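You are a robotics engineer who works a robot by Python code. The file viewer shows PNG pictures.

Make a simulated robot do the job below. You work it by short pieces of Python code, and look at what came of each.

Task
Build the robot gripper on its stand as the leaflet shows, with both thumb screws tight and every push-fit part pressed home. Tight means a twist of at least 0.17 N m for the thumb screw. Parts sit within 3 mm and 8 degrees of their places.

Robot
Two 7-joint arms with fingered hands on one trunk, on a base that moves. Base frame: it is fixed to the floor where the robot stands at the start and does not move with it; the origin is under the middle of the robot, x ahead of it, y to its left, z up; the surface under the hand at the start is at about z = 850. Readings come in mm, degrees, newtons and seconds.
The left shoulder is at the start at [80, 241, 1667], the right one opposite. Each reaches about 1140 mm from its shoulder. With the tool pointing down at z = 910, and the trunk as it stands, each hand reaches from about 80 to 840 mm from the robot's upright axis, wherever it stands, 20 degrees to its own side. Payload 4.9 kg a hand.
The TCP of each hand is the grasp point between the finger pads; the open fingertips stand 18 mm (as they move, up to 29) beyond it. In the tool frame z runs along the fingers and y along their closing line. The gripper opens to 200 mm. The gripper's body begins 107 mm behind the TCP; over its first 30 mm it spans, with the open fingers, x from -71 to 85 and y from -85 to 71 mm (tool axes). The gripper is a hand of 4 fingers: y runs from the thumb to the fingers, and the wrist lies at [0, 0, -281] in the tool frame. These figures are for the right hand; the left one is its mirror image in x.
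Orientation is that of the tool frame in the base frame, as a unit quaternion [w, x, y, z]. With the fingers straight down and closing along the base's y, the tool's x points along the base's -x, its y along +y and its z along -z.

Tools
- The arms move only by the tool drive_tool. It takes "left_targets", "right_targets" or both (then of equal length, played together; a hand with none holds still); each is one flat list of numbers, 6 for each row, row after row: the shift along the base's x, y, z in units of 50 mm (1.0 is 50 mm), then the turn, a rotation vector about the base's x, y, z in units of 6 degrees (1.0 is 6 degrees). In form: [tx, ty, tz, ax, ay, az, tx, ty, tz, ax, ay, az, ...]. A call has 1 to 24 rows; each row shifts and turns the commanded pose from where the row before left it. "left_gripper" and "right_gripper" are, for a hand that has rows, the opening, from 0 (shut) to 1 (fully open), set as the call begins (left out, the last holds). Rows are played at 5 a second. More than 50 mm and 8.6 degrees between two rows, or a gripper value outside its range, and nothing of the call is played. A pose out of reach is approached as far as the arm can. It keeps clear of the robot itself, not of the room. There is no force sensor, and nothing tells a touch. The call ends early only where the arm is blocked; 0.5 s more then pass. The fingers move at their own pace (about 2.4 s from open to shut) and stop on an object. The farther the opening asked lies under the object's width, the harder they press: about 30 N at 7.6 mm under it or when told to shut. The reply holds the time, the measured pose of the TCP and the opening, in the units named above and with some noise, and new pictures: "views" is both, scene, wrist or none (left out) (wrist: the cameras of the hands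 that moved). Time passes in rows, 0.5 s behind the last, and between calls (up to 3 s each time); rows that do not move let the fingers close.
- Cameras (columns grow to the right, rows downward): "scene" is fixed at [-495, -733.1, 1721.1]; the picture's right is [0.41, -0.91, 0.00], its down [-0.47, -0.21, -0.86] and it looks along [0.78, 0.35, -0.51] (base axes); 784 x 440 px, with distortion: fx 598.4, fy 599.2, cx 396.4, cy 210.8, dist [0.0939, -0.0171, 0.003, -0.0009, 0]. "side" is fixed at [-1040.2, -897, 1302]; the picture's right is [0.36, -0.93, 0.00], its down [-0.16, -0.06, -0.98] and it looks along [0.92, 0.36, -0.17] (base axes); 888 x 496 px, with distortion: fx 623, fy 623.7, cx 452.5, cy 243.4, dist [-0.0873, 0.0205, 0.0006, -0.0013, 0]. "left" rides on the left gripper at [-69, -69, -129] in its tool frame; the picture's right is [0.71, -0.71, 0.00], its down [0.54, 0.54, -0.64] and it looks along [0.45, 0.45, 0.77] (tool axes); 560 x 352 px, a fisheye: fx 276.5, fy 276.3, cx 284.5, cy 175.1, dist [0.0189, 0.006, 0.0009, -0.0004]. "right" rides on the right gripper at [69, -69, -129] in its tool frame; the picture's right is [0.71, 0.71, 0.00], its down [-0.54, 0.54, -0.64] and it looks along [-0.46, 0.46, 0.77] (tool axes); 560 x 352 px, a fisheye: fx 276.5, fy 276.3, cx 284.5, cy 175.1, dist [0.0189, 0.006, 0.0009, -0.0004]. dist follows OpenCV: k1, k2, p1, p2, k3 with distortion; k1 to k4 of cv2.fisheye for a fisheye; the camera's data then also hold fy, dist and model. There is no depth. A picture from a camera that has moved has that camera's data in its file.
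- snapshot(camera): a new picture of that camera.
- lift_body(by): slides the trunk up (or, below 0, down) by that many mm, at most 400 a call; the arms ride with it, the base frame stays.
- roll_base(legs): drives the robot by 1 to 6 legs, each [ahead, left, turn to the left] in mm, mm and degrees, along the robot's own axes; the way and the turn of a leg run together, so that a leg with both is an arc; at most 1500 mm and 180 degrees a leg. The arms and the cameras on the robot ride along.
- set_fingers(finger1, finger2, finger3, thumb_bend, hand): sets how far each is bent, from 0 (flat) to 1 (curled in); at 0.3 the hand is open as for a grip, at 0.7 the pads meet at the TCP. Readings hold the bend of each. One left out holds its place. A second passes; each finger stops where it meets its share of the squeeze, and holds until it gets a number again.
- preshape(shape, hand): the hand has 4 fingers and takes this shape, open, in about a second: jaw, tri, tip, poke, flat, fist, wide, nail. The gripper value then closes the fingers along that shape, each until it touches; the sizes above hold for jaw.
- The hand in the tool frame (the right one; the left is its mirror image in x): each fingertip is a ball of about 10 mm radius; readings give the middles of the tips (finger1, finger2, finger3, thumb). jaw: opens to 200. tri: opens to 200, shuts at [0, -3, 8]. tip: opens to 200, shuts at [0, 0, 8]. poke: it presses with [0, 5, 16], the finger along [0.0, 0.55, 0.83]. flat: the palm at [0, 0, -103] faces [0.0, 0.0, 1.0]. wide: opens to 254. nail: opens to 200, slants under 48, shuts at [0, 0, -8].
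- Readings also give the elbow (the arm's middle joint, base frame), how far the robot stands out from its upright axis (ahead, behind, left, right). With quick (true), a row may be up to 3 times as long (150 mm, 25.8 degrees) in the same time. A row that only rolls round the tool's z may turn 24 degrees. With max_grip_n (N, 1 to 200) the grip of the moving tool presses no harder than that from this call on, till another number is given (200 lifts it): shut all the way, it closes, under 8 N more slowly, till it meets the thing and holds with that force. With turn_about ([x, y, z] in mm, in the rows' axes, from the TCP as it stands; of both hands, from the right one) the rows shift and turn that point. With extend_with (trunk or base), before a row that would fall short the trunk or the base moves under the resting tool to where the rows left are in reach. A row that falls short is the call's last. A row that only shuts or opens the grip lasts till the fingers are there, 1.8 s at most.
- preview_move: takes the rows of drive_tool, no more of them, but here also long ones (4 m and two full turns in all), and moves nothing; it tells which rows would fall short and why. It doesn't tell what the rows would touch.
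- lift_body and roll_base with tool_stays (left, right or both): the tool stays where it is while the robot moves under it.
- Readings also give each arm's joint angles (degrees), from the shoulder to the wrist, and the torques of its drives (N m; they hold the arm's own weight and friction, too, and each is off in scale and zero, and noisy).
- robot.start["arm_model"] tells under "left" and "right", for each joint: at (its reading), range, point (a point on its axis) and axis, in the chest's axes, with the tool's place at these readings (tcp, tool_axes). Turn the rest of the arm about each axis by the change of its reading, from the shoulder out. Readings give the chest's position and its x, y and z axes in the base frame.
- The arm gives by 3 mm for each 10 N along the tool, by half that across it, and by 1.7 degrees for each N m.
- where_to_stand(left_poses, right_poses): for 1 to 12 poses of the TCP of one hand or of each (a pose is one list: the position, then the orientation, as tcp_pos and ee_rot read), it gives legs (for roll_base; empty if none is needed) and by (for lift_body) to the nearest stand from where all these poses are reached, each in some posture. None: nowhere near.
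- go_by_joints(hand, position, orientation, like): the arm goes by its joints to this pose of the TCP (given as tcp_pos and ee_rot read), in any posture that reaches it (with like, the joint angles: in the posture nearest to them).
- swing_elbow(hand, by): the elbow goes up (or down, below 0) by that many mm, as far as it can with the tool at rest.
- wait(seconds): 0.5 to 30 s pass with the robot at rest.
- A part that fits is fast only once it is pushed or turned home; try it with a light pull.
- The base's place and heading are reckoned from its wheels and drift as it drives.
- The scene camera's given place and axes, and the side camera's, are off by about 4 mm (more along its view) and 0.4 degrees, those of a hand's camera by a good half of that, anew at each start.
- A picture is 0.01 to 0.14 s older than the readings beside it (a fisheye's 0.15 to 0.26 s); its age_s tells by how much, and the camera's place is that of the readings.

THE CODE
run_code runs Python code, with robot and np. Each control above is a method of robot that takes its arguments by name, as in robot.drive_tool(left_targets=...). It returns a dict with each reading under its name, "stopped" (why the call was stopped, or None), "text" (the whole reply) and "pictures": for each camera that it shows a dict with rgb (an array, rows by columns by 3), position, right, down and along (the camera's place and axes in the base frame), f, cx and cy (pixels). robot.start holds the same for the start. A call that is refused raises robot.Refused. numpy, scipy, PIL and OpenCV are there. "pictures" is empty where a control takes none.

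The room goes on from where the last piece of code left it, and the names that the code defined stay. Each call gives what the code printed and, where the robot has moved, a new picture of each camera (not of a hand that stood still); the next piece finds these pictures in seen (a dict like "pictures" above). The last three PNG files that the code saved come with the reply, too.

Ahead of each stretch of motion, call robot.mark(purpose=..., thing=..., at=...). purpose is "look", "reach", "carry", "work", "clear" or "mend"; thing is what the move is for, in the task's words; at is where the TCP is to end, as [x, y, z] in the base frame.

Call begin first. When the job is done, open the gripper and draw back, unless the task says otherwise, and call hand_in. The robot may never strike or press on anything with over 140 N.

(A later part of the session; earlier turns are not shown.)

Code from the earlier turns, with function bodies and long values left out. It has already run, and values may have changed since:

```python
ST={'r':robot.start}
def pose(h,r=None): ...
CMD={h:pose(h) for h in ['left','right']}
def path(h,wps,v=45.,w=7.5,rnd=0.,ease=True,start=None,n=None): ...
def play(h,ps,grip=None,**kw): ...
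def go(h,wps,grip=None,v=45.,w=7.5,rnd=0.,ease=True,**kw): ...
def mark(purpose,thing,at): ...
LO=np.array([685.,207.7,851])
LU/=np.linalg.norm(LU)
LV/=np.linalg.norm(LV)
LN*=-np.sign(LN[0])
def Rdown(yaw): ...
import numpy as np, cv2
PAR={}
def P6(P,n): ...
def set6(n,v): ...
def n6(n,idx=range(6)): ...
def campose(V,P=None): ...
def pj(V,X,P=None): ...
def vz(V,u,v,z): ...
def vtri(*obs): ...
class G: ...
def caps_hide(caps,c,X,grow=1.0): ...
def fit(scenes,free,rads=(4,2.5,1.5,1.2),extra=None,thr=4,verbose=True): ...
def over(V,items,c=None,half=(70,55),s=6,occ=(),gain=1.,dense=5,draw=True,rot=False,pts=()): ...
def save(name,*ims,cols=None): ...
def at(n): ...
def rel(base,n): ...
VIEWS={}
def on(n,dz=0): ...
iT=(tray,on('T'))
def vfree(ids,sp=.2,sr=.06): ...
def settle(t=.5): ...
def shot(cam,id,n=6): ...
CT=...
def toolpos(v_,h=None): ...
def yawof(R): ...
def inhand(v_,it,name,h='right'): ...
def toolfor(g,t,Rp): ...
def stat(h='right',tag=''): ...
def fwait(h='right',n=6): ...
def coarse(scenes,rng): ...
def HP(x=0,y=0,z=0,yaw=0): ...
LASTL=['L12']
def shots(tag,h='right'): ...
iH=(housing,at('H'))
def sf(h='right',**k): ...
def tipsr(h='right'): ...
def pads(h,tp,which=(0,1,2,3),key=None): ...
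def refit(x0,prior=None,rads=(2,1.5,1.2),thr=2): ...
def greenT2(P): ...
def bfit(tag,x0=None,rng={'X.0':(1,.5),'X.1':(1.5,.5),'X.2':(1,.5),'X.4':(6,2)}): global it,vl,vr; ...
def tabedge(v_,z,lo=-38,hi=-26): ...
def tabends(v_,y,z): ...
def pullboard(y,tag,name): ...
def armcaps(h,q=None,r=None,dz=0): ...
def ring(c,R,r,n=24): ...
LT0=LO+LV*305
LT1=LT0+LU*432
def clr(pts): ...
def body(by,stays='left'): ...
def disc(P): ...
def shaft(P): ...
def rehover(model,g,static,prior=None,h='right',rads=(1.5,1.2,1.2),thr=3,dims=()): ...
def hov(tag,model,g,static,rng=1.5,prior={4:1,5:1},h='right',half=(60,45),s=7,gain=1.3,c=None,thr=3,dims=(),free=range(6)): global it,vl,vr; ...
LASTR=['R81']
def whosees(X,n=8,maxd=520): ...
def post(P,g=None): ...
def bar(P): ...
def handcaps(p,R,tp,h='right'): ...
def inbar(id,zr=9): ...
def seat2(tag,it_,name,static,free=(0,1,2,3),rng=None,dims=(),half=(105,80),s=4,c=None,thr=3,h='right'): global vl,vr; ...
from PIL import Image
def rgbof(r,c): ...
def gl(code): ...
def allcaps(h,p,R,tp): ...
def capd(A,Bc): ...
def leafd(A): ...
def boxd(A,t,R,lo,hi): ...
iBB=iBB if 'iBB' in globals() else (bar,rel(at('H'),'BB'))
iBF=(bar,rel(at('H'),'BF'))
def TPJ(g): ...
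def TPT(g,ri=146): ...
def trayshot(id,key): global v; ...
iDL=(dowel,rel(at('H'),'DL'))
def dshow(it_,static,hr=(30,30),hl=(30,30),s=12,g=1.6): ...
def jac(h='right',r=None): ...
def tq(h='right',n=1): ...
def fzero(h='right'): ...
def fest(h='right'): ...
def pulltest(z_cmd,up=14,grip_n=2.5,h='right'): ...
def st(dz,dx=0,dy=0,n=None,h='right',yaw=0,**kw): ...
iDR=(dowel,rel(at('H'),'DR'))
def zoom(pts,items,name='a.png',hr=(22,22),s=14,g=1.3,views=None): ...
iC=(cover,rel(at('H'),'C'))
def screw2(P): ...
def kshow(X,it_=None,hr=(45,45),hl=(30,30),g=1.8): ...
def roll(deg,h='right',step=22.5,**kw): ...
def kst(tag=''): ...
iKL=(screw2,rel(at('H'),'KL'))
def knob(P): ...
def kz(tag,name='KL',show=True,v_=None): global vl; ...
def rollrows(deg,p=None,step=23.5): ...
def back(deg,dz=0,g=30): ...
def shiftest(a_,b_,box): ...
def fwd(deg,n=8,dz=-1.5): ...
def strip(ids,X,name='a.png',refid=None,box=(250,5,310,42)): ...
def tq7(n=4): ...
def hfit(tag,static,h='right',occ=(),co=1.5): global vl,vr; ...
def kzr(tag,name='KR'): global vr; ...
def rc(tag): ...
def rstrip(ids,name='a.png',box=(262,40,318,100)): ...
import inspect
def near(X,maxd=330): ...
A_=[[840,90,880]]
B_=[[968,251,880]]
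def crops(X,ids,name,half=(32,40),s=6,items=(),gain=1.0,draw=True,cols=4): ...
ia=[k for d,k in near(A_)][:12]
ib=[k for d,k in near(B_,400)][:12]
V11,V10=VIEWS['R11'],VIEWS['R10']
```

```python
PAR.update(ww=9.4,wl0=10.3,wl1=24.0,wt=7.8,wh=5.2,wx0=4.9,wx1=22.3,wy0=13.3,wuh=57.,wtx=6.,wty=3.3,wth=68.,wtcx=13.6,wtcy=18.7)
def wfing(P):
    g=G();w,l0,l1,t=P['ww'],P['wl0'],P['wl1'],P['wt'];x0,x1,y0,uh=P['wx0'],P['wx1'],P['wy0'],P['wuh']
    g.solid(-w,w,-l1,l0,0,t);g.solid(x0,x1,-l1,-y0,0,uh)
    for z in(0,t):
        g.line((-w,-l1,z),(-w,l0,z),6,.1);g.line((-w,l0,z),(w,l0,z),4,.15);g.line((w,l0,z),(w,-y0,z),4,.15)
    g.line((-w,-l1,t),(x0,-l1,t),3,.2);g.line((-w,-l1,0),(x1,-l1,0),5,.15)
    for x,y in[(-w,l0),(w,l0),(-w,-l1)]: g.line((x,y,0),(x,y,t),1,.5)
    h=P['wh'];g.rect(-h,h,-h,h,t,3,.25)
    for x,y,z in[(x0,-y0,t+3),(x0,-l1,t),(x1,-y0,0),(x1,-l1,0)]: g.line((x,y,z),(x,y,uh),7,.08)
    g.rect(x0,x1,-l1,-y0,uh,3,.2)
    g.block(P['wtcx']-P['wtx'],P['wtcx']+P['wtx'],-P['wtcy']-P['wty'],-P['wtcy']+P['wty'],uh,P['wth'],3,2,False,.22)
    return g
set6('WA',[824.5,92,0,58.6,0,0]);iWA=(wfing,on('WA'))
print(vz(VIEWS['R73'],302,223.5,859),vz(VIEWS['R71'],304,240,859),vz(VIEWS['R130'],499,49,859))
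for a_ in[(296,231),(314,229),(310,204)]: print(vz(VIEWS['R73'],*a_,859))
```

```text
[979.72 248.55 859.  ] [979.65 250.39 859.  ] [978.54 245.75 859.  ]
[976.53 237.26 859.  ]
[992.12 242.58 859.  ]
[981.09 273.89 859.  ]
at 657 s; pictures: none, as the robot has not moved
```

```python
set6('WB',[979.5,248.5,0,-160.6,0,0]);iWB=(wfing,on('WB'))
ia=['R10','R11','R12','R139','R140','R111','R46','R112'];ib=['R70','R71','R73','R76','R77','R78','R130','R128']
keep={k:P6(PAR,'v_'+k).copy() for k in ia+ib}
dims=['ww','wl0','wl1','wt','wh','wx0','wx1','wy0','wuh','wtx','wty','wth','wtcx','wtcy']
for k in ia: coarse([(VIEWS[k],[iWA])],{'v_%s.0'%k:(2,.5),'v_%s.1'%k:(2,.5)})
for k in ib: coarse([(VIEWS[k],[iWB])],{'v_%s.0'%k:(4,.5),'v_%s.1'%k:(4,.5)})
sc_=[(VIEWS[k],[iWA]) for k in ia]+[(VIEWS[k],[iWB]) for k in ib]
fit(sc_,vfree(ia+ib,1.5,.15)+n6('WA',(0,1,3))+n6('WB',(0,1,3)),rads=(2.5,1.5),verbose=False)
fit(sc_,vfree(ia+ib,1.5,.15)+n6('WA',(0,1,3))+n6('WB',(0,1,3))+dims,rads=(1.8,1.4,1.2),verbose=False)
print({d:round(PAR[d],2) for d in dims},P6(PAR,'WA'),P6(PAR,'WB'))
for k in ia+ib: print(k,keep[k],P6(PAR,'v_'+k))
crops([838,92,880],ia,'a.png',half=(45,48),s=5,items=[iWA]);crops([968,255,880],ib,'b.png',half=(45,48),s=5,items=[iWB],gain=1.4)
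```

```text
{'ww': 9.3, 'wl0': 10.11, 'wl1': 23.86, 'wt': 7.1, 'wh': 4.79, 'wx0': 4.94, 'wx1': 22.03, 'wy0': 14.31, 'wuh': 57.23, 'wtx': 6.18, 'wty': 3.07, 'wth': 68.43, 'wtcx': 13.15, 'wtcy': 18.99} [825.41  92.82   0.    57.85   0.     0.  ] [ 980.64  247.21    0.   -160.73    0.      0.  ]
R10 [-0.41 -0.74  0.76 -0.1   0.04 -0.14] [ 1.02 -0.52 -0.62  0.   -0.01  0.  ]
R11 [-0.08 -1.08  0.09 -0.04  0.09 -0.15] [ 0.53 -0.6  -0.17 -0.05 -0.   -0.  ]
R12 [-1.36 -1.03  0.71 -0.1   0.09  0.04] [-0.03 -0.56  0.05 -0.01  0.01 -0.02]
R139 [-0.04  0.67 -0.82 -0.03  0.28 -0.26] [ 0.12  0.87  0.49  0.05 -0.01  0.01]
R140 [-1.66  1.17 -0.82 -0.02  0.38 -0.31] [-1.28  1.56  0.47  0.06  0.04  0.05]
R111 [-0.76  0.35 -0.07 -0.3   0.15  0.07] [ 0.01  0.6   0.22  0.03 -0.01  0.02]
R46 [-1.54 -1.43  0.85 -0.22  0.06  0.12] [-0.  0.  0.  0. -0. -0.]
R112 [-0.27 -0.89 -0.28  0.11  0.23 -0.02] [-0.14 -1.08 -0.73 -0.04  0.03 -0.03]
R70 [0. 0. 0. 0. 0. 0.] [ 0.55 -0.23  0.52 -0.03  0.03  0.02]
R71 [-1.44  0.45 -0.2   0.01  0.01 -0.02] [-1.54  0.6   0.96 -0.01 -0.04 -0.  ]
R73 [0. 0. 0. 0. 0. 0.] [-0.21 -0.4  -0.43 -0.05 -0.05  0.02]
R76 [0. 0. 0. 0. 0. 0.] [ 0.23 -0.29  0.15  0.    0.05 -0.02]
R77 [ 0.64  0.46 -1.09  0.02  0.02  0.03] [ 0.84  0.01 -0.15  0.03 -0.02  0.01]
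R78 [ 0.1   0.29 -1.36  0.02  0.03  0.02] [ 0.27 -0.22 -0.46  0.03  0.02  0.  ]
R130 [0. 0. 0. 0. 0. 0.] [ 0.    0.37  1.28  0.02 -0.    0.  ]
R128 [0. 0. 0. 0. 0. 0.] [ 0.51  0.38  1.4   0.02 -0.06 -0.01]
at 657 s; pictures: a.png, b.png
```

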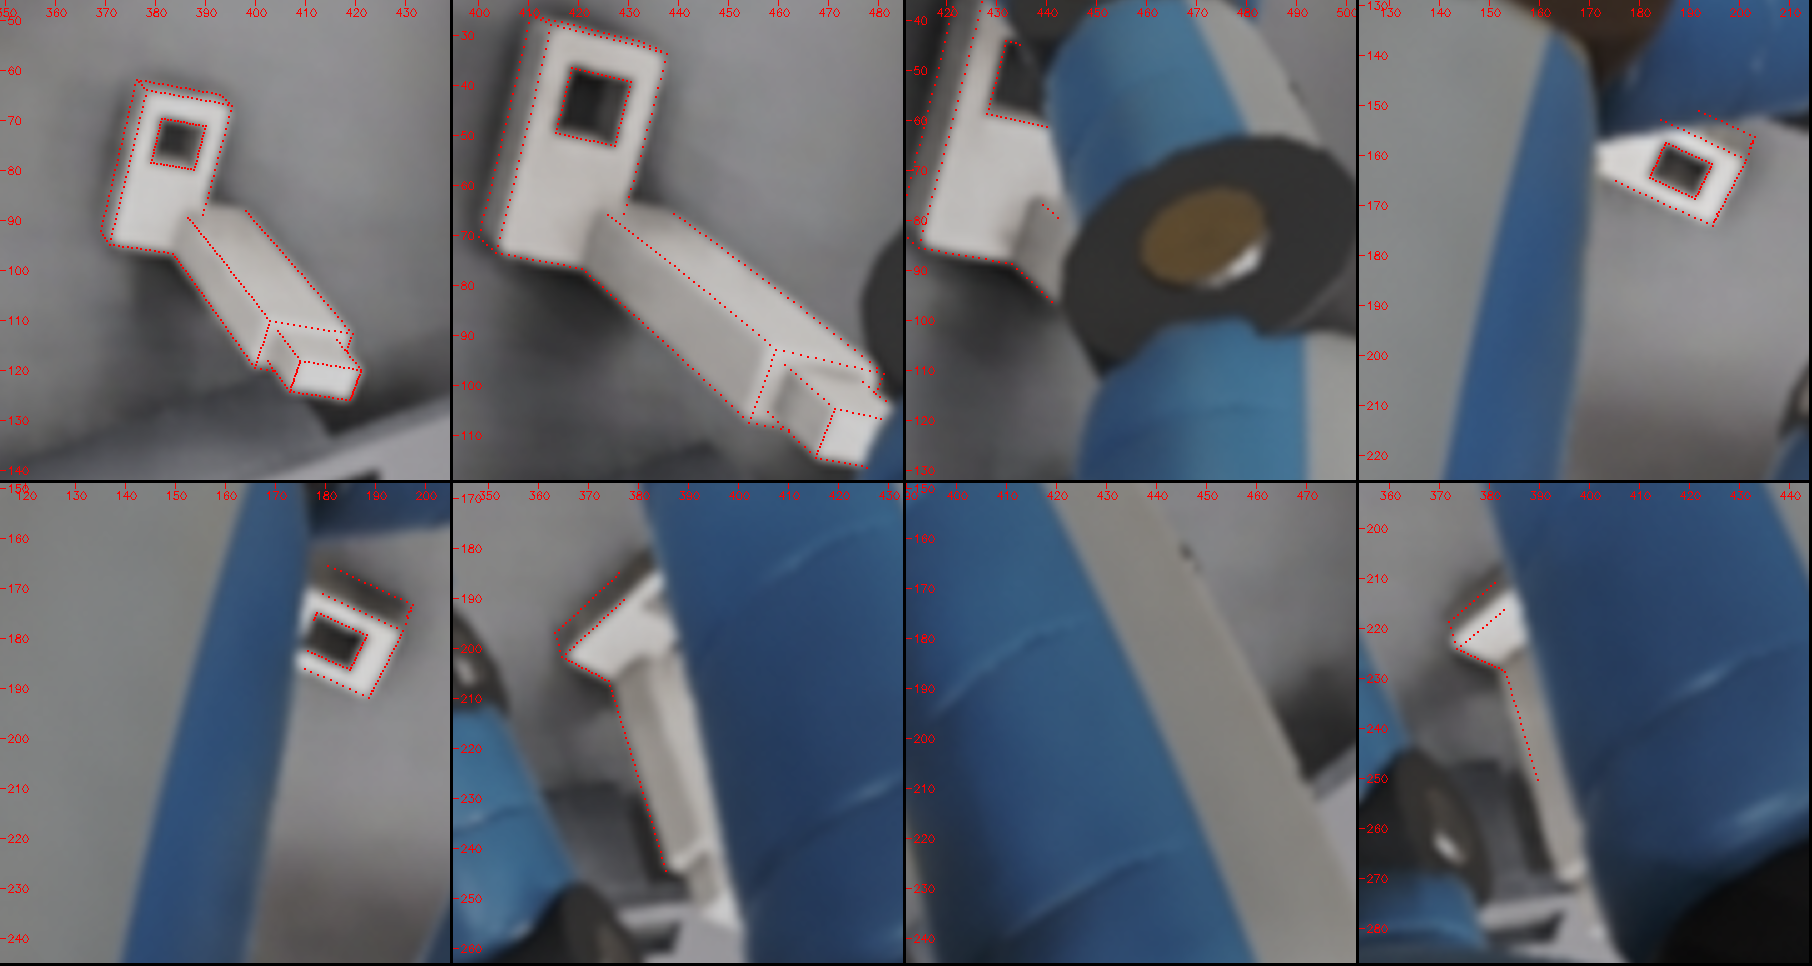

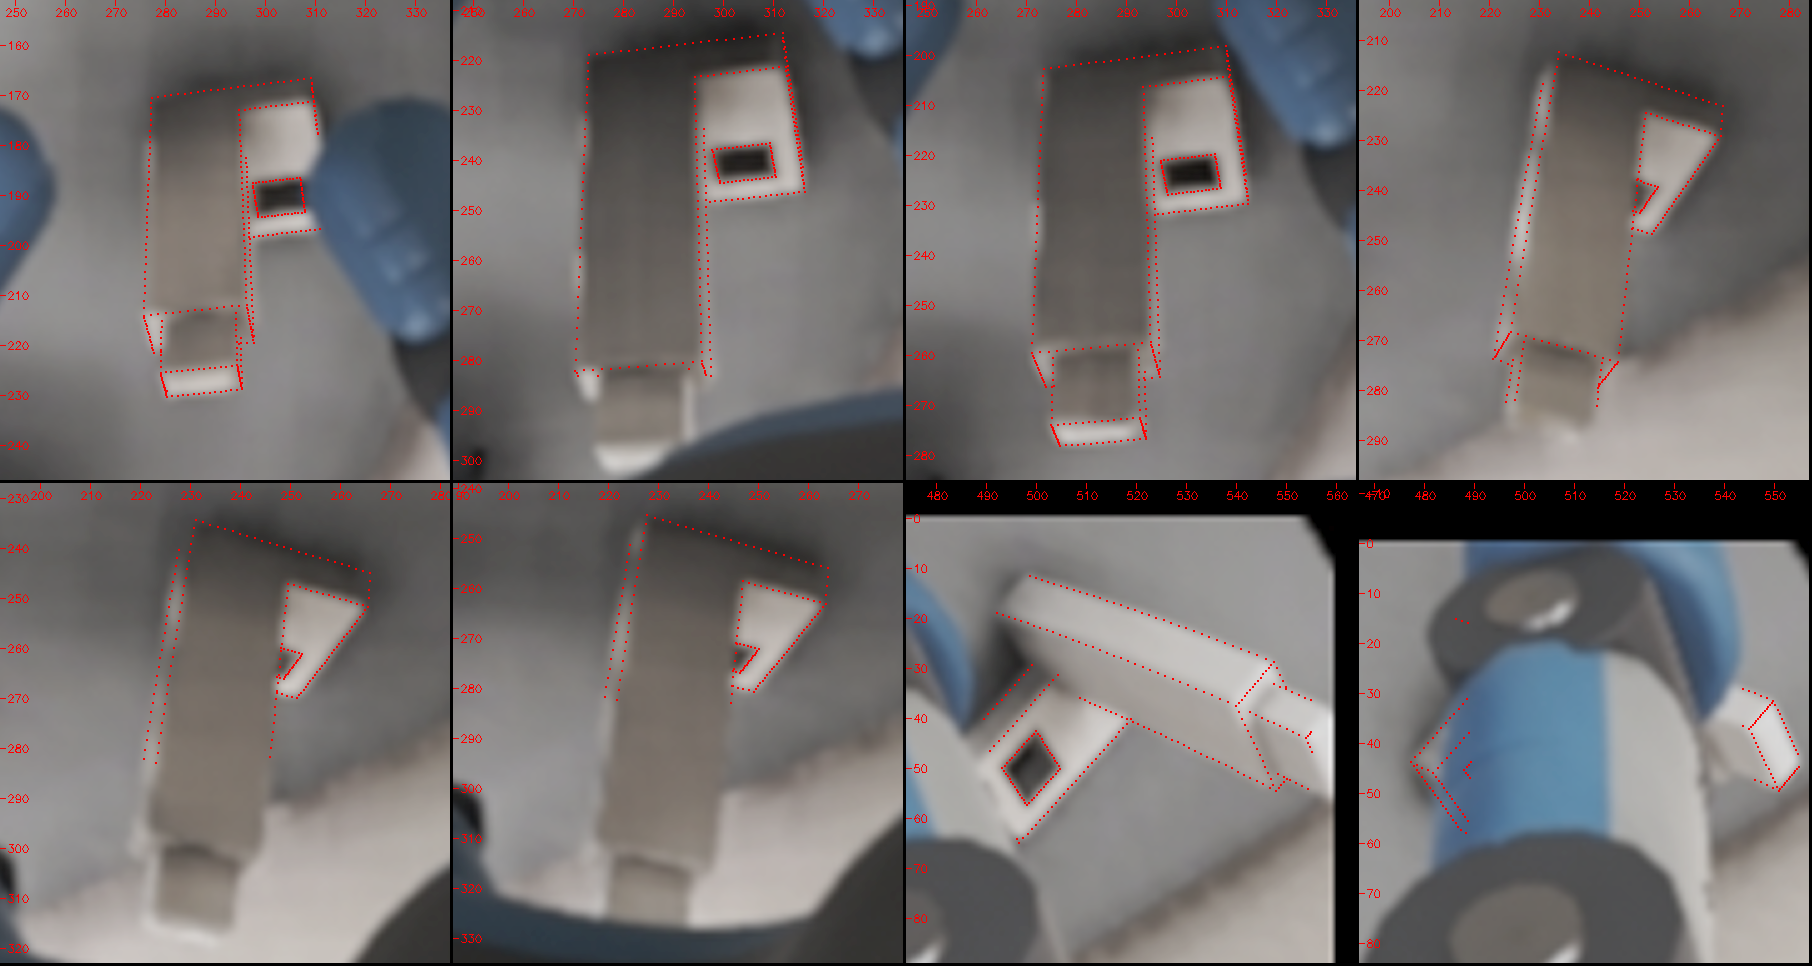

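```python
for g_ in(18,30,40):
    print(g_,[(a.round(0).tolist(),b.round(0).tolist(),r) for a,b,r in allcaps('right',np.zeros(3),np.eye(3),TPJ(g_))][:5])
print([(a.round(0).tolist(),b.round(0).tolist(),r) for a,b,r in allcaps('right',np.zeros(3),np.eye(3),TPJ(30))][-5:])
print(LO,LU,LV,LN,LT0,LT1)
def full(k,pts=(),s=2,gain=1.):
    return over(VIEWS[k],[],c=(280,176),half=(280,176),s=s,draw=True,pts=pts,gain=gain)
wl=lambda X:[[X,y,851.2] for y in range(-100,700,12)]
o=[]
for k in ['R130','R77','R73','R139']:
    v_=VIEWS[k];im=Image.fromarray(np.clip(v_['rgb'],0,255).astype(np.uint8)).resize((1120,704),Image.BICUBIC);a_=np.array(im)
    for X,col in[(1010,(255,0,0)),(1030,(0,255,0))]:
        for u,w_ in pj(v_,np.array(wl(X),float)):
            if 0<u<560 and 0<w_<352: cv2.circle(a_,(int(u*2+.5),int(w_*2+.5)),1,col,-1)
    o.append(a_)
Image.fromarray(np.vstack([np.hstack(o[:2]),np.hstack(o[2:])])).save('a.png')
```

```text
18 [([55.0, 0.0, -112.0], [60.0, 0.0, -49.0], 14.0), ([60.0, 0.0, -49.0], [35.0, 0.0, -16.0], 12.0), ([35.0, 0.0, -16.0], [21.0, 0.0, 6.0], 12.4), ([0.0, 55.0, -112.0], [0.0, 60.0, -49.0], 14.0), ([0.0, 60.0, -49.0], [0.0, 35.0, -16.0], 12.0)]
30 [([55.0, 0.0, -112.0], [65.0, 0.0, -49.0], 14.0), ([65.0, 0.0, -49.0], [41.0, 0.0, -16.0], 12.0), ([41.0, 0.0, -16.0], [27.0, 0.0, 6.0], 12.4), ([0.0, 55.0, -112.0], [0.0, 65.0, -49.0], 14.0), ([0.0, 65.0, -49.0], [0.0, 41.0, -16.0], 12.0)]
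40 [([55.0, 0.0, -112.0], [69.0, 0.0, -50.0], 14.0), ([69.0, 0.0, -50.0], [45.0, 0.0, -17.0], 12.0), ([45.0, 0.0, -17.0], [32.0, 0.0, 6.0], 12.4), ([0.0, 55.0, -112.0], [0.0, 69.0, -50.0], 14.0), ([0.0, 69.0, -50.0], [0.0, 45.0, -17.0], 12.0)]
[([0.0, -65.0, -49.0], [0.0, -41.0, -16.0], 12.0), ([0.0, -41.0, -16.0], [0.0, -27.0, 6.0], 12.4), ([0.0, 0.0, -150.0], [0.0, 0.0, -135.0], 62.0), ([0.0, 0.0, -160.0], [0.0, 0.0, -281.0], 45.0), ([69.0, -69.0, -129.0], [55.0, -55.0, -142.0], 22.0)]
[685.  207.7 851. ] [-0.02  1.    0.  ] [0.48 0.01 0.88] [-0.88 -0.02  0.48] [ 831.56  210.47 1118.47] [ 823.41  642.39 1118.47]
at 657 s; pictures: none, as the robot has not moved
```

```python
Image.fromarray(np.vstack([np.hstack(o[:2]),np.hstack(o[2:])])).resize((1792,1126),Image.LANCZOS).save('a.png')
```

```text
at 657 s; pictures: a.png
```

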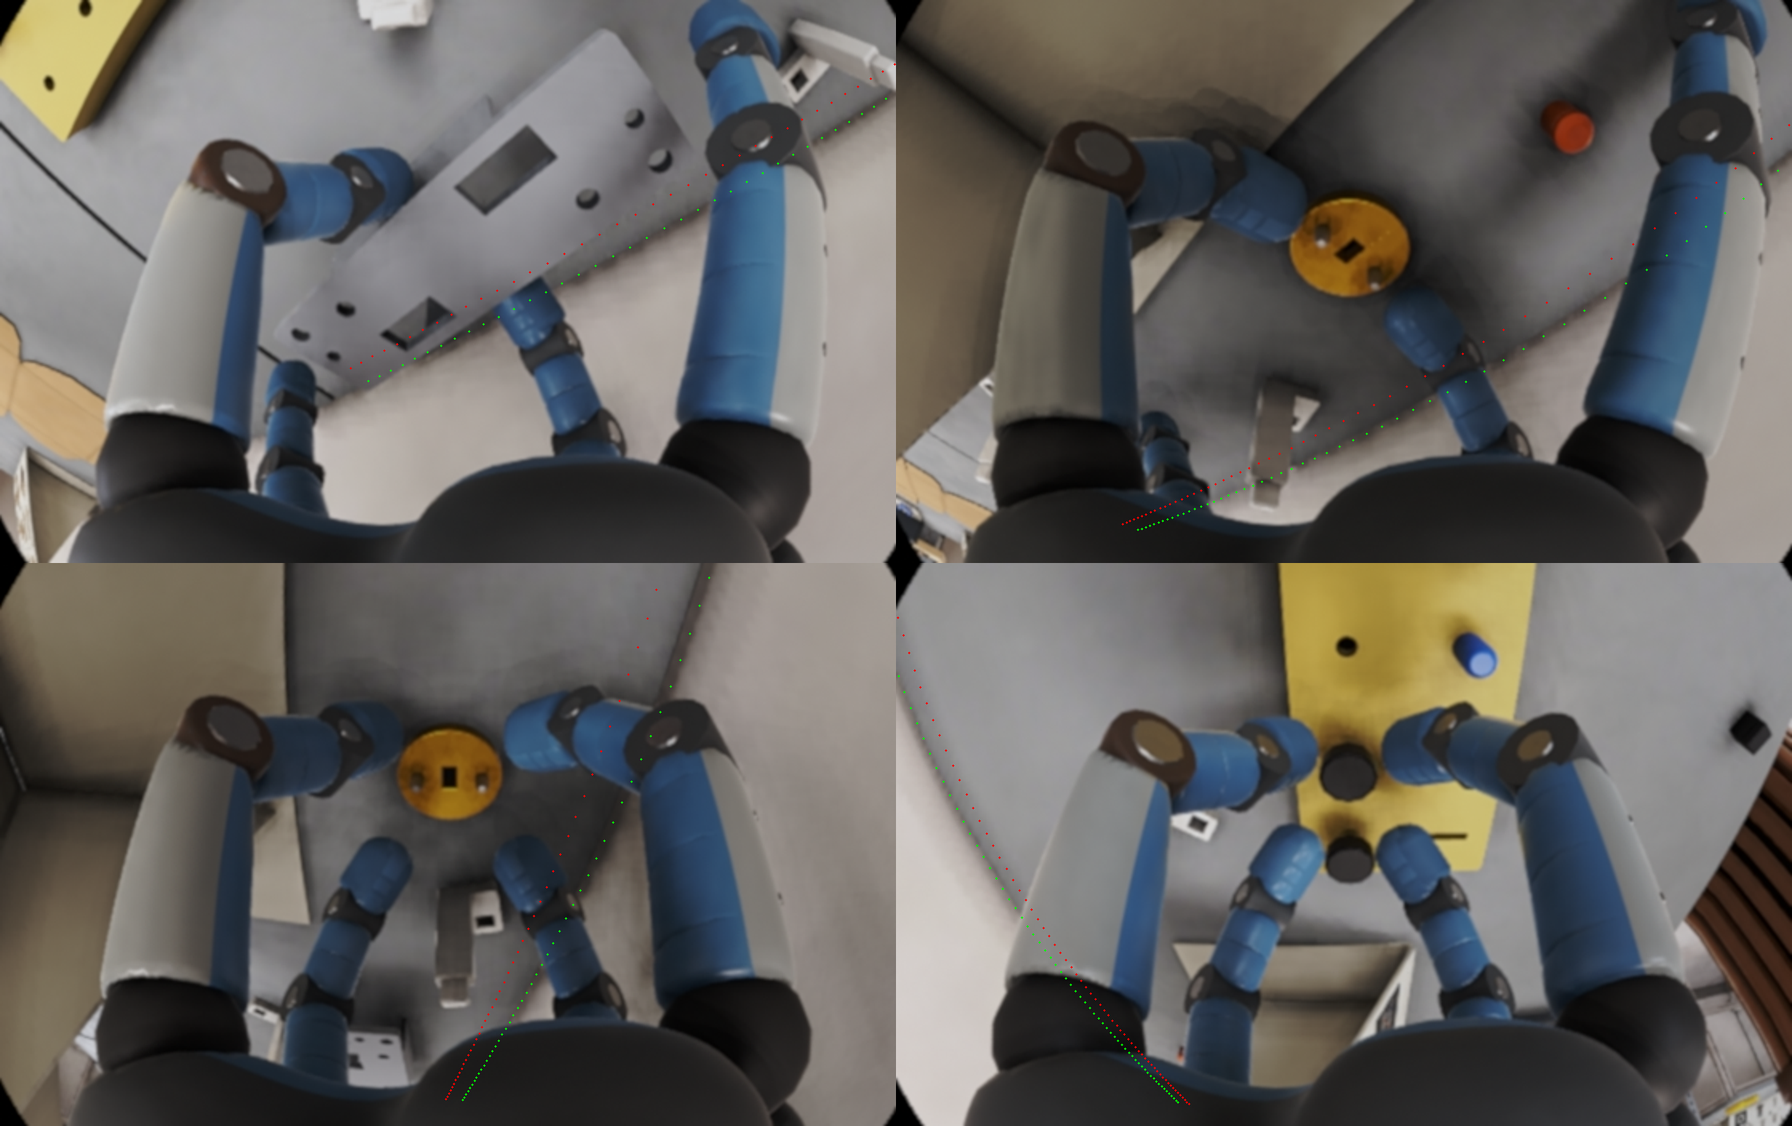

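```python
p=CMD['right'][0];mark('clear','right thumb screw',p+[0,-6,42])
go('right',[(p+[0,0,24],None),(p+[0,-6,42],Rdown(62))],v=25);settle()
PAR['KR.2']=97.1;iKR=(screw2,rel(at('H'),'KR'));SA=SB=[iH,iC,iBB,iBF,iDL,iDR,iKL,iKR]
vr,vl=shots('167');LASTR[0]='R167';set6('v_L167',P6(PAR,'v_'+LASTL[0]));print(LASTL,P6(PAR,'v_L167'))
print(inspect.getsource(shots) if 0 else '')
H0=P6(PAR,'H').copy()
fit([(vl,SA)],n6('H',(0,1,3)),rads=(3,2,1.3),verbose=False);print(H0,P6(PAR,'H'))
fit([(vr,SA)],vfree([vr['id']],1.5,.3),rads=(3,2,1.3),verbose=False);print(P6(PAR,'v_R167'))
save('a.png',over(vr,SA,c=pj(vr,HP(0,-20,70)[0][None])[0],half=(130,100),s=3.5,gain=1.4),over(vl,SA,c=pj(vl,HP(0,0,60)[0][None])[0],half=(90,70),s=5,rot=True),cols=2)
```

```text
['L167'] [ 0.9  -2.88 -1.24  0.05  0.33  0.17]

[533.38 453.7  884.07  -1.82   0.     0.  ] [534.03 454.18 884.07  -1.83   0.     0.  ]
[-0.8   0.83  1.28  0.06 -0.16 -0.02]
at 659 s; pictures: scene, right, side, a.png
```

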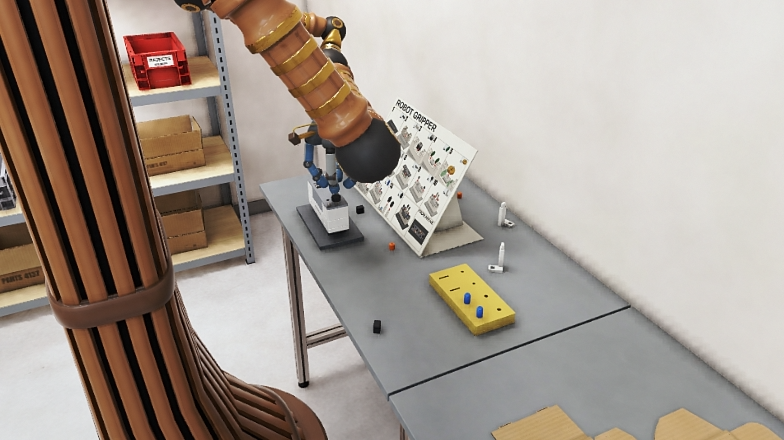

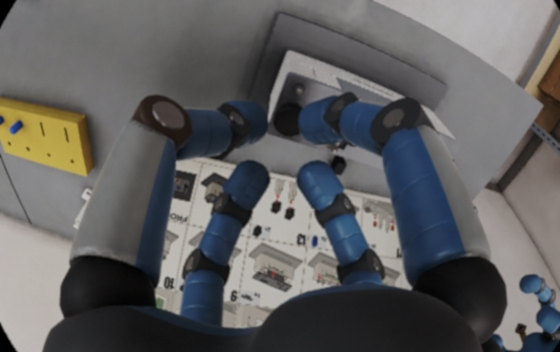

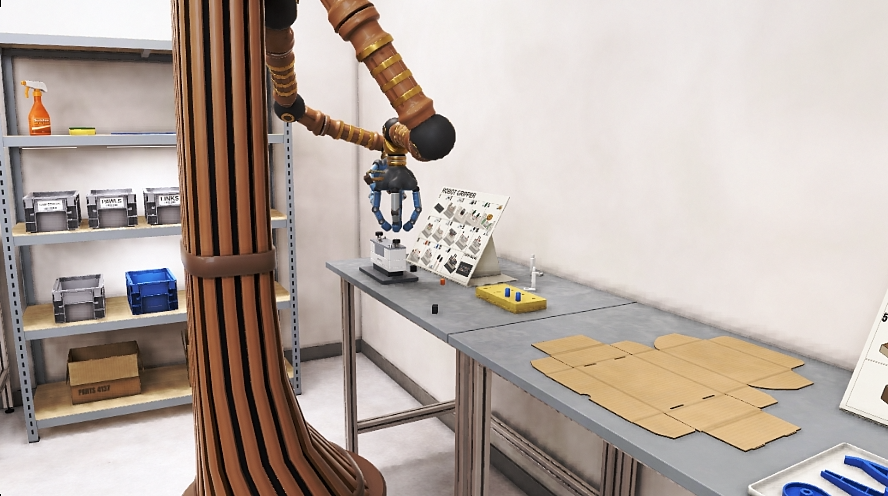

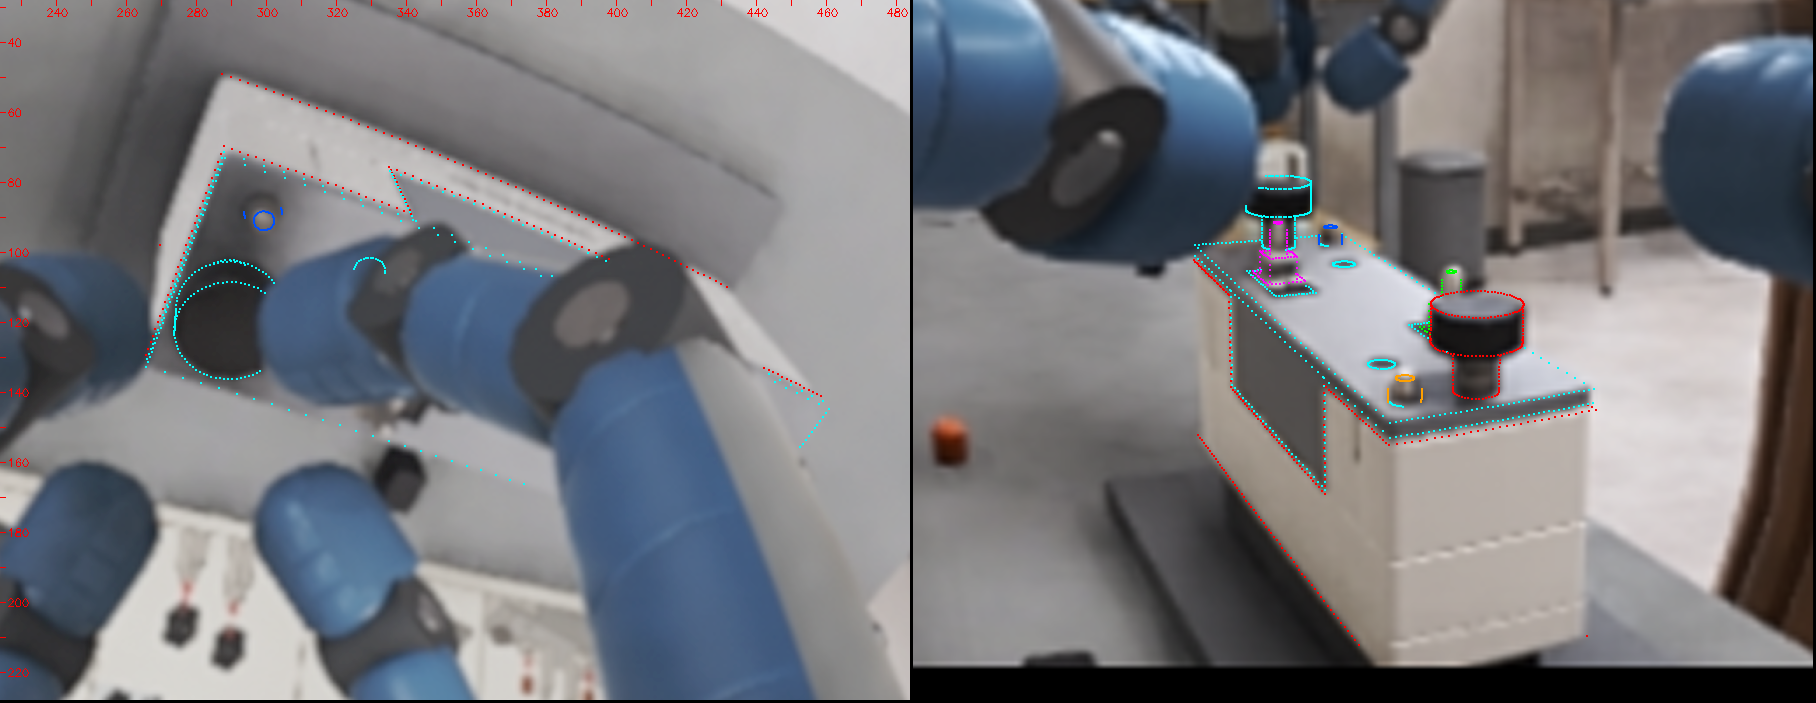

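```python
def ptw(it_,x):
    t,R=it_[1](PAR,None);return t+R@np.array(x,float)
def chk(ps,tp,h='right',wall=1026):
    m=[1e9]*3;oh='left' if h=='right' else 'right';oc=allcaps(oh,*pose(oh),ST['r'][oh+'_fingertips'])
    for p_,R_ in ps:
        A=allcaps(h,p_,R_,tp);m[0]=min(m[0],leafd(A));m[1]=min(m[1],wall-max(max(a[0],b[0])+r for a,b,r in A))
        if p_[1]>330: m[2]=min(m[2],capd(A,oc))
    print('clear leaflet %.0f wall %.0f other hand %.0f'%tuple(m));return m
UC=[13.5,-19.05]
uA=ptw(iWA,[*UC,0]);print(uA)
yA=PAR['WA.3']+45
tgt=np.r_[uA[:2]+[1,-1],851.2+68.4+18+14]
ps=path('right',[([575,200,1025],Rdown(78)),([740,90,1000],Rdown(95)),(np.r_[tgt[:2],tgt[2]+12],Rdown(yA)),(tgt,Rdown(yA))],rnd=1.2)
m=chk(ps,TPJ(34));print(len(ps),tgt)
if m[0]>20:
    mark('reach','white finger',np.r_[tgt[:2],908]);play('right',ps);settle();stat()
    v=shot('right','R168');fit([(v,[iWA,iT])],vfree(['R168'],2,.3),rads=(3,2,1.3),verbose=False);p,R=toolpos(v);print(P6(PAR,'v_R168'),'tool-cmd',p-CMD['right'][0],'upright-tool',ptw(iWA,[*UC,0])-p)
    save('a.png',over(v,[iWA],c=pj(v,ptw(iWA,[5,-8,30])[None])[0],half=(70,70),s=6))
```

```text
[848.72  94.11 851.19]
clear leaflet 39 wall 97 other hand 233
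13 [849.72  93.11 951.6 ]
 t 663.0 cmd [849.72  93.11 951.6 ] err [-1.15  4.21 -0.6 ] rot [0.  0.  0.3] gap 34.9 tq [ 1.02 34.2  10.4   1.   -0.34 -0.2  -0.25]
[ 1.22 -2.39 -0.81  0.41  0.38  0.67] tool-cmd [-0.14  3.6  -2.17] upright-tool [ -0.86  -2.6  -98.24]
at 663 s; pictures: scene, right, side, a.png
```

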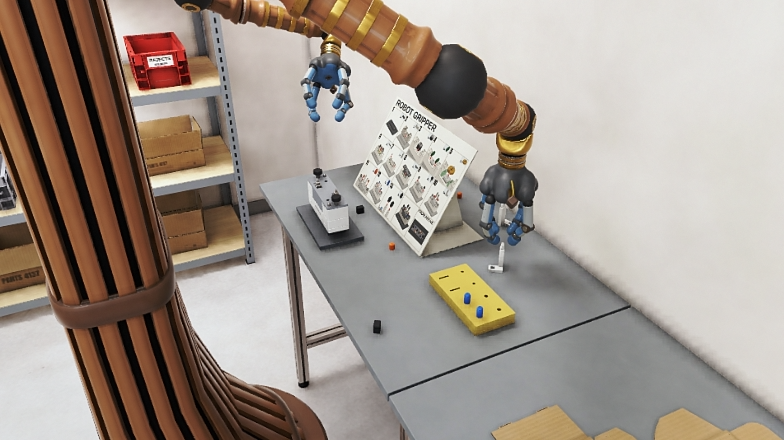

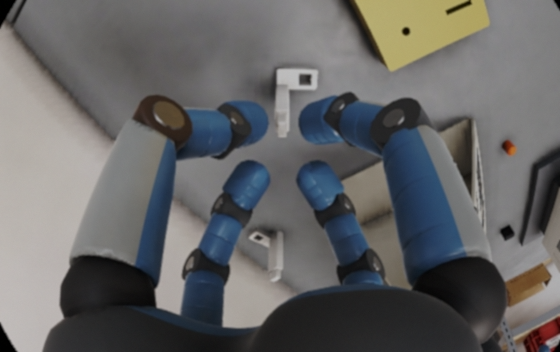

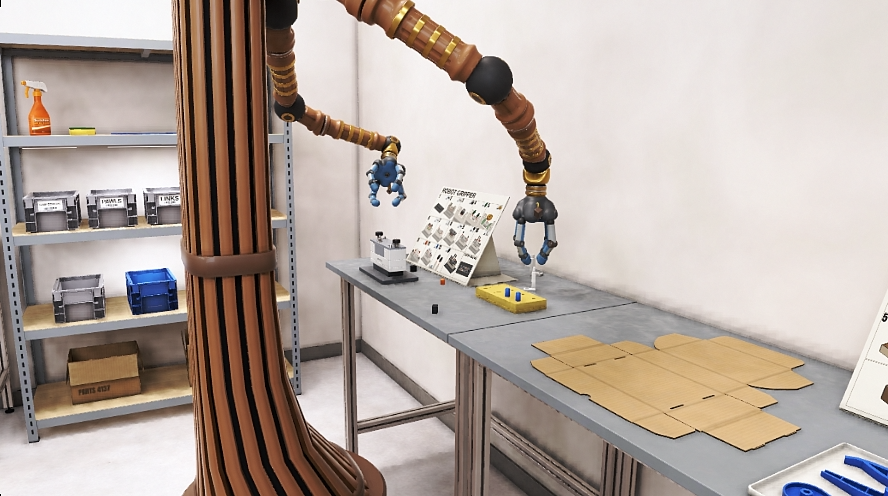

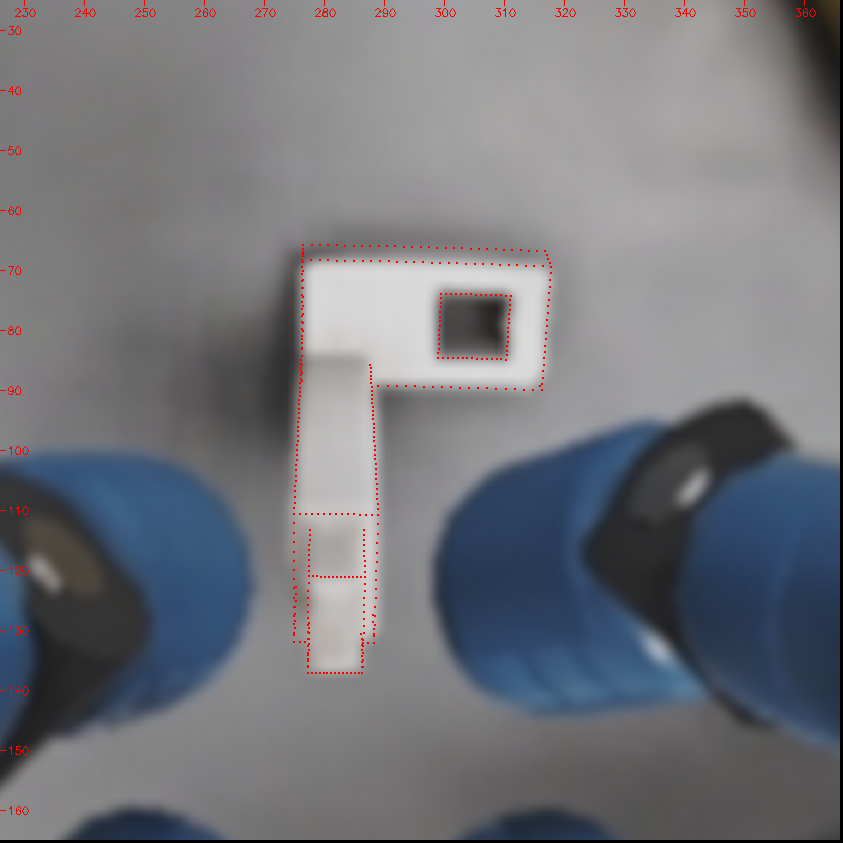

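```python
def vis_hole(zt_,camside,tilt=0):
    # part frame = world; tool over upright
    yw={'-x':45,'+y':-45,'+x':225,'-y':135}[camside];R=Rdown(yw);p=np.array([*UC,zt_]);caps=handcaps(p,R,TPJ(18.4),'right');c=p+R@CT['right'][0]
    X=np.array([[a,b,7.1] for a in(-5,0,5) for b in(-5,0,5)]+[[-9.3,10,7.1],[9.3,10,7.1],[-9.3,-23.8,7.1]],float)
    return caps_hide(caps,c,X).astype(int)
for z_ in(52,56,60):
    for cs in['-x','+y']: print(z_,cs,vis_hole(z_,cs))
```

```text
52 -x [0 0 0 0 0 0 1 1 1 0 1 0]
52 +y [0 0 0 0 0 0 0 0 0 0 0 1]
56 -x [0 0 0 0 0 0 0 1 0 0 1 0]
56 +y [0 0 0 0 0 0 0 0 0 0 0 1]
60 -x [0 0 0 0 0 0 0 0 0 0 1 0]
60 +y [0 0 0 0 0 0 0 0 0 0 0 1]
at 663 s; pictures: none, as the robot has not moved
```

```python
c_=CMD['right'][0]+[-0.9,-2.6,0];c_[2]=911.7
go('right',[(np.r_[c_[:2],938],None),(c_,None)],v=18);settle()
v=shot('right','R169');fit([(v,[iWA,iT])],vfree(['R169'],2,.3),rads=(3,2,1.3),verbose=False);p,R=toolpos(v);print(P6(PAR,'v_R169'),'tool-cmd',p-CMD['right'][0],'upright-tool',ptw(iWA,[*UC,0])-p)
d_=ptw(iWA,[*UC,0])-p
if np.abs(d_[:2]).max()<1.6:
    play('right',[CMD['right']]*2,grip=0,max_grip_n=8);fwait();tipsr();stat()
v2=shot('right','R170')
save('a.png',over(v,[iWA],c=(290,140),half=(70,70),s=6),over(v2,[iWA],c=(290,140),half=(70,70),s=6),cols=2)
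```

```text
[ 0.86  0.45 -0.82  0.2   0.32  0.71] tool-cmd [-0.02  3.83 -0.66] upright-tool [ -0.08  -0.23 -59.86]
[[17.1, 0.0, 7.4], [-0.7, 17.2, 7.2], [-15.3, -1.2, 7.9], [-0.3, -16.9, 7.4]] [0.67, 0.68, 0.68, 0.66] 17.4
 t 666.6 cmd [848.82  90.51 911.7 ] err [-1.53  4.43  0.  ] rot [0.  0.  0.3] gap 17.4 tq [ 0.45 34.32  9.76  1.05 -0.27 -0.19 -0.33]
at 667 s; pictures: scene, right, side, a.png
```

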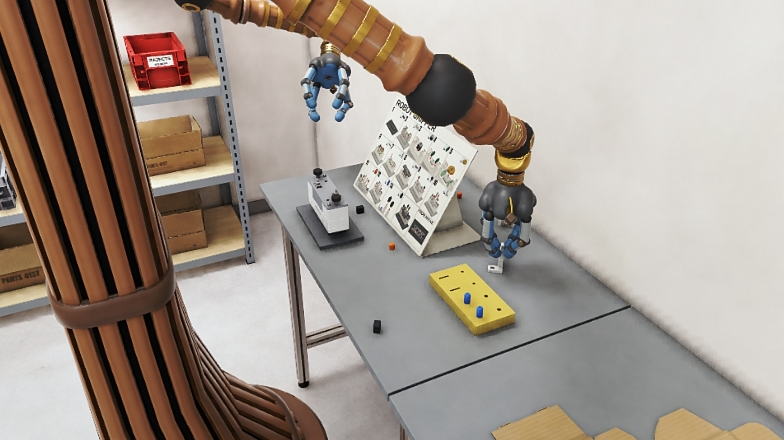

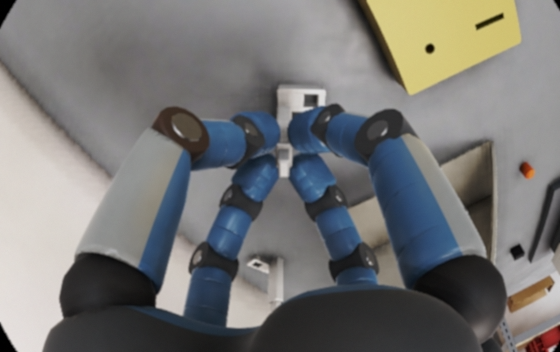

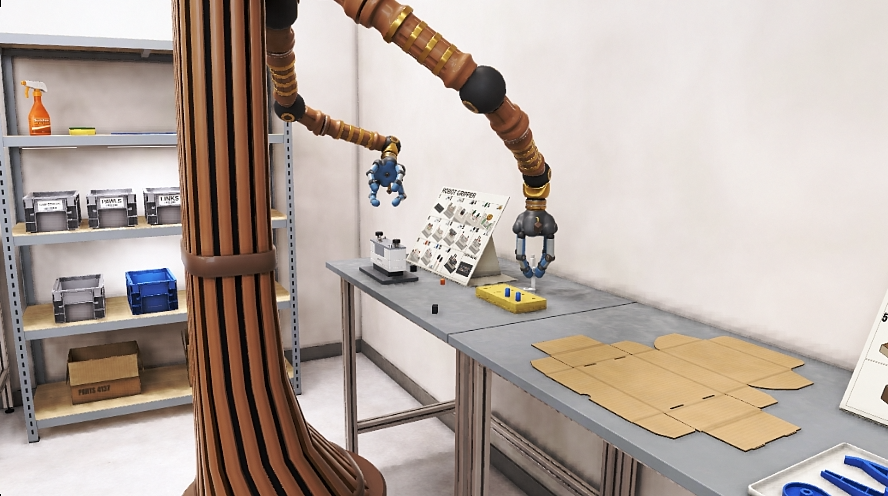

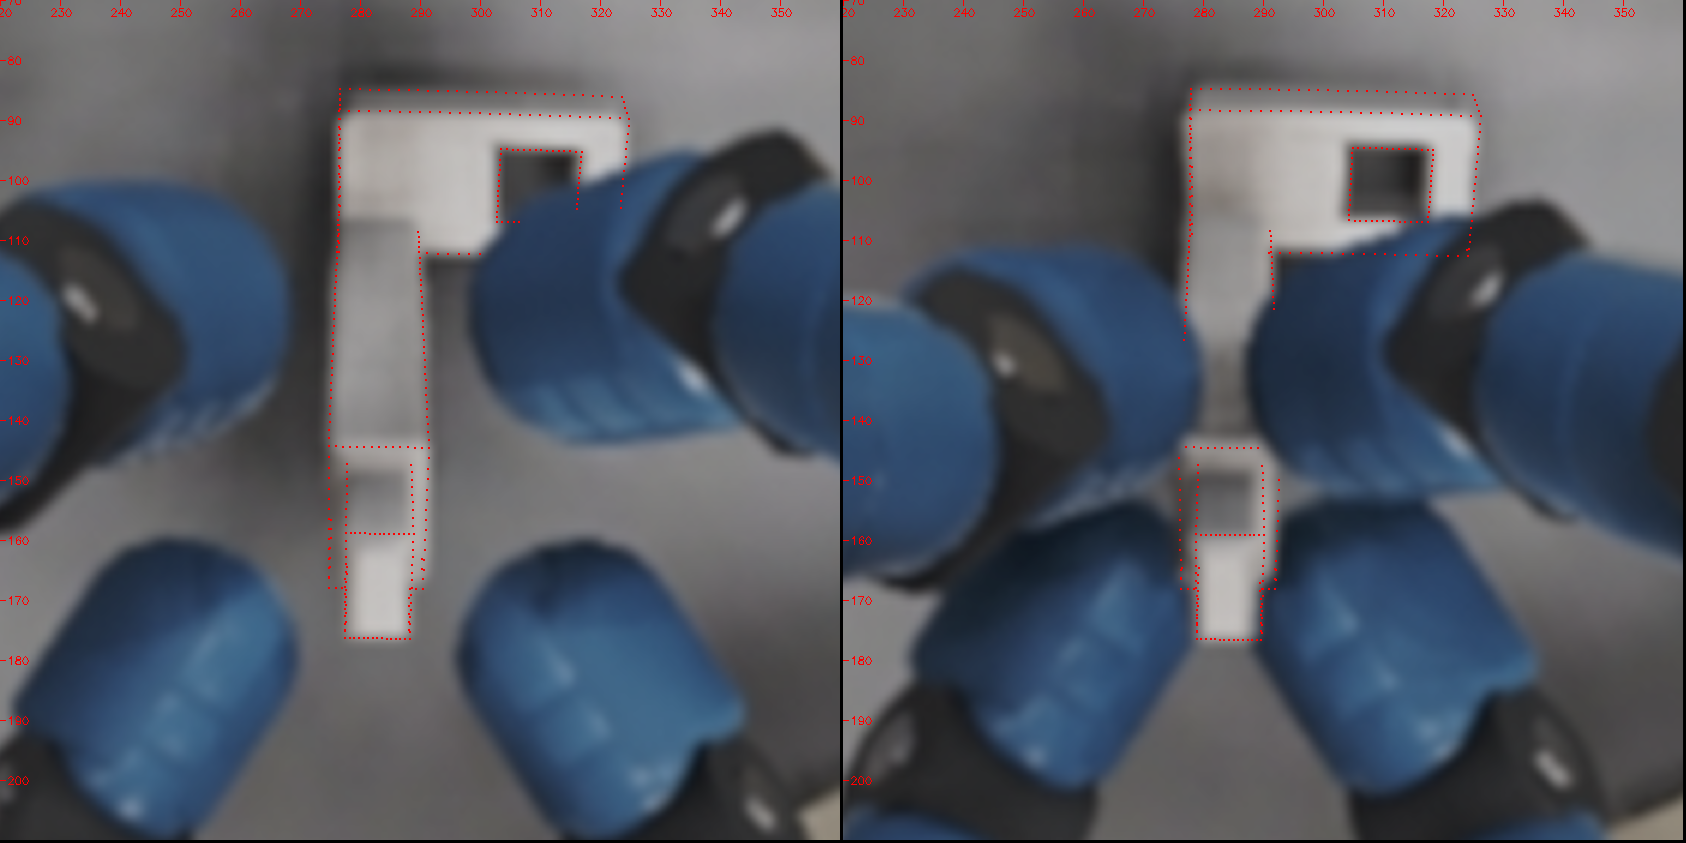

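```python
set6('v_R170',P6(PAR,'v_R169'));fit([(v2,[iWA,iT])],vfree(['R170'],2,.3),rads=(2,1.3),verbose=False);inhand(v2,iWA,'gW')
tH,RH=HP()
pF=ptw(iBF,[PAR['rp'],0,PAR['rt']+PAR['rh1']]);pB=ptw(iBB,[PAR['rp'],0,PAR['rt']+PAR['rh1']]);print((pF-tH)@RH,(pB-tH)@RH,P6(PAR,'BF'),P6(PAR,'BB'))
TC=np.array([-0.7,2.8,-1.5])
t_,R_=HP(*((pF-tH)@RH)[:2],100,0);pt,Rt=toolfor('gW',t_,R_);print(pt,yawof(Rt))
c0=CMD['right'][0]
ps=path('right',[(c0+[0,0,35],None),([790,95,1030],Rdown(92)),([600,190,1075],Rdown(68)),(pt-TC+[0,-30,28],Rt),(pt-TC+[0,0,16],Rt),(pt-TC,Rt)],rnd=1.0,v=40)
m=chk(ps,TPJ(18));print(len(ps))
if m[0]>20 and m[2]>15:
    mark('carry','white finger',pt-[0,0,25]);play('right',ps);settle();stat();tipsr()
    hov('171',wfing,'gW',SA,rng=1.5,half=(60,50),s=7)
```

```text
gW [  3.72  23.9  -58.63 -46.13   0.08   0.3 ]
[-13.49  35.6   74.9 ] [ 13.96 -36.83  75.02] [-13.46  -0.64  57.92  90.47  -0.16   0.92] [ 13.91  -0.74  57.72 -89.92  -0.37   0.  ]
[ 535.44  470.33 1042.72] 44.30049023543838
clear leaflet 40 wall 105 other hand 130
19
 t 671.4 cmd [ 536.14  467.53 1044.22] err [-0.98  3.46 -0.82] rot [-0.2 -0.3  0.3] gap 16.5 tq [ 1.2  20.11  8.5   6.01 -0.3  -0.13 -0.33]
[[16.8, -0.6, 8.5], [0.4, 16.8, 8.1], [-15.8, 0.2, 7.0], [-0.3, -16.9, 7.4]] [0.67, 0.67, 0.68, 0.67] 16.5
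gW [  2.78  22.88 -59.74 -44.84  -0.67   1.09]
rel [-12.31  35.25  98.99   1.77  -0.99  -0.05] tool-cmd [ 0.53  3.82 -1.42] {}
at 671 s; pictures: scene, right, side, a.png
```

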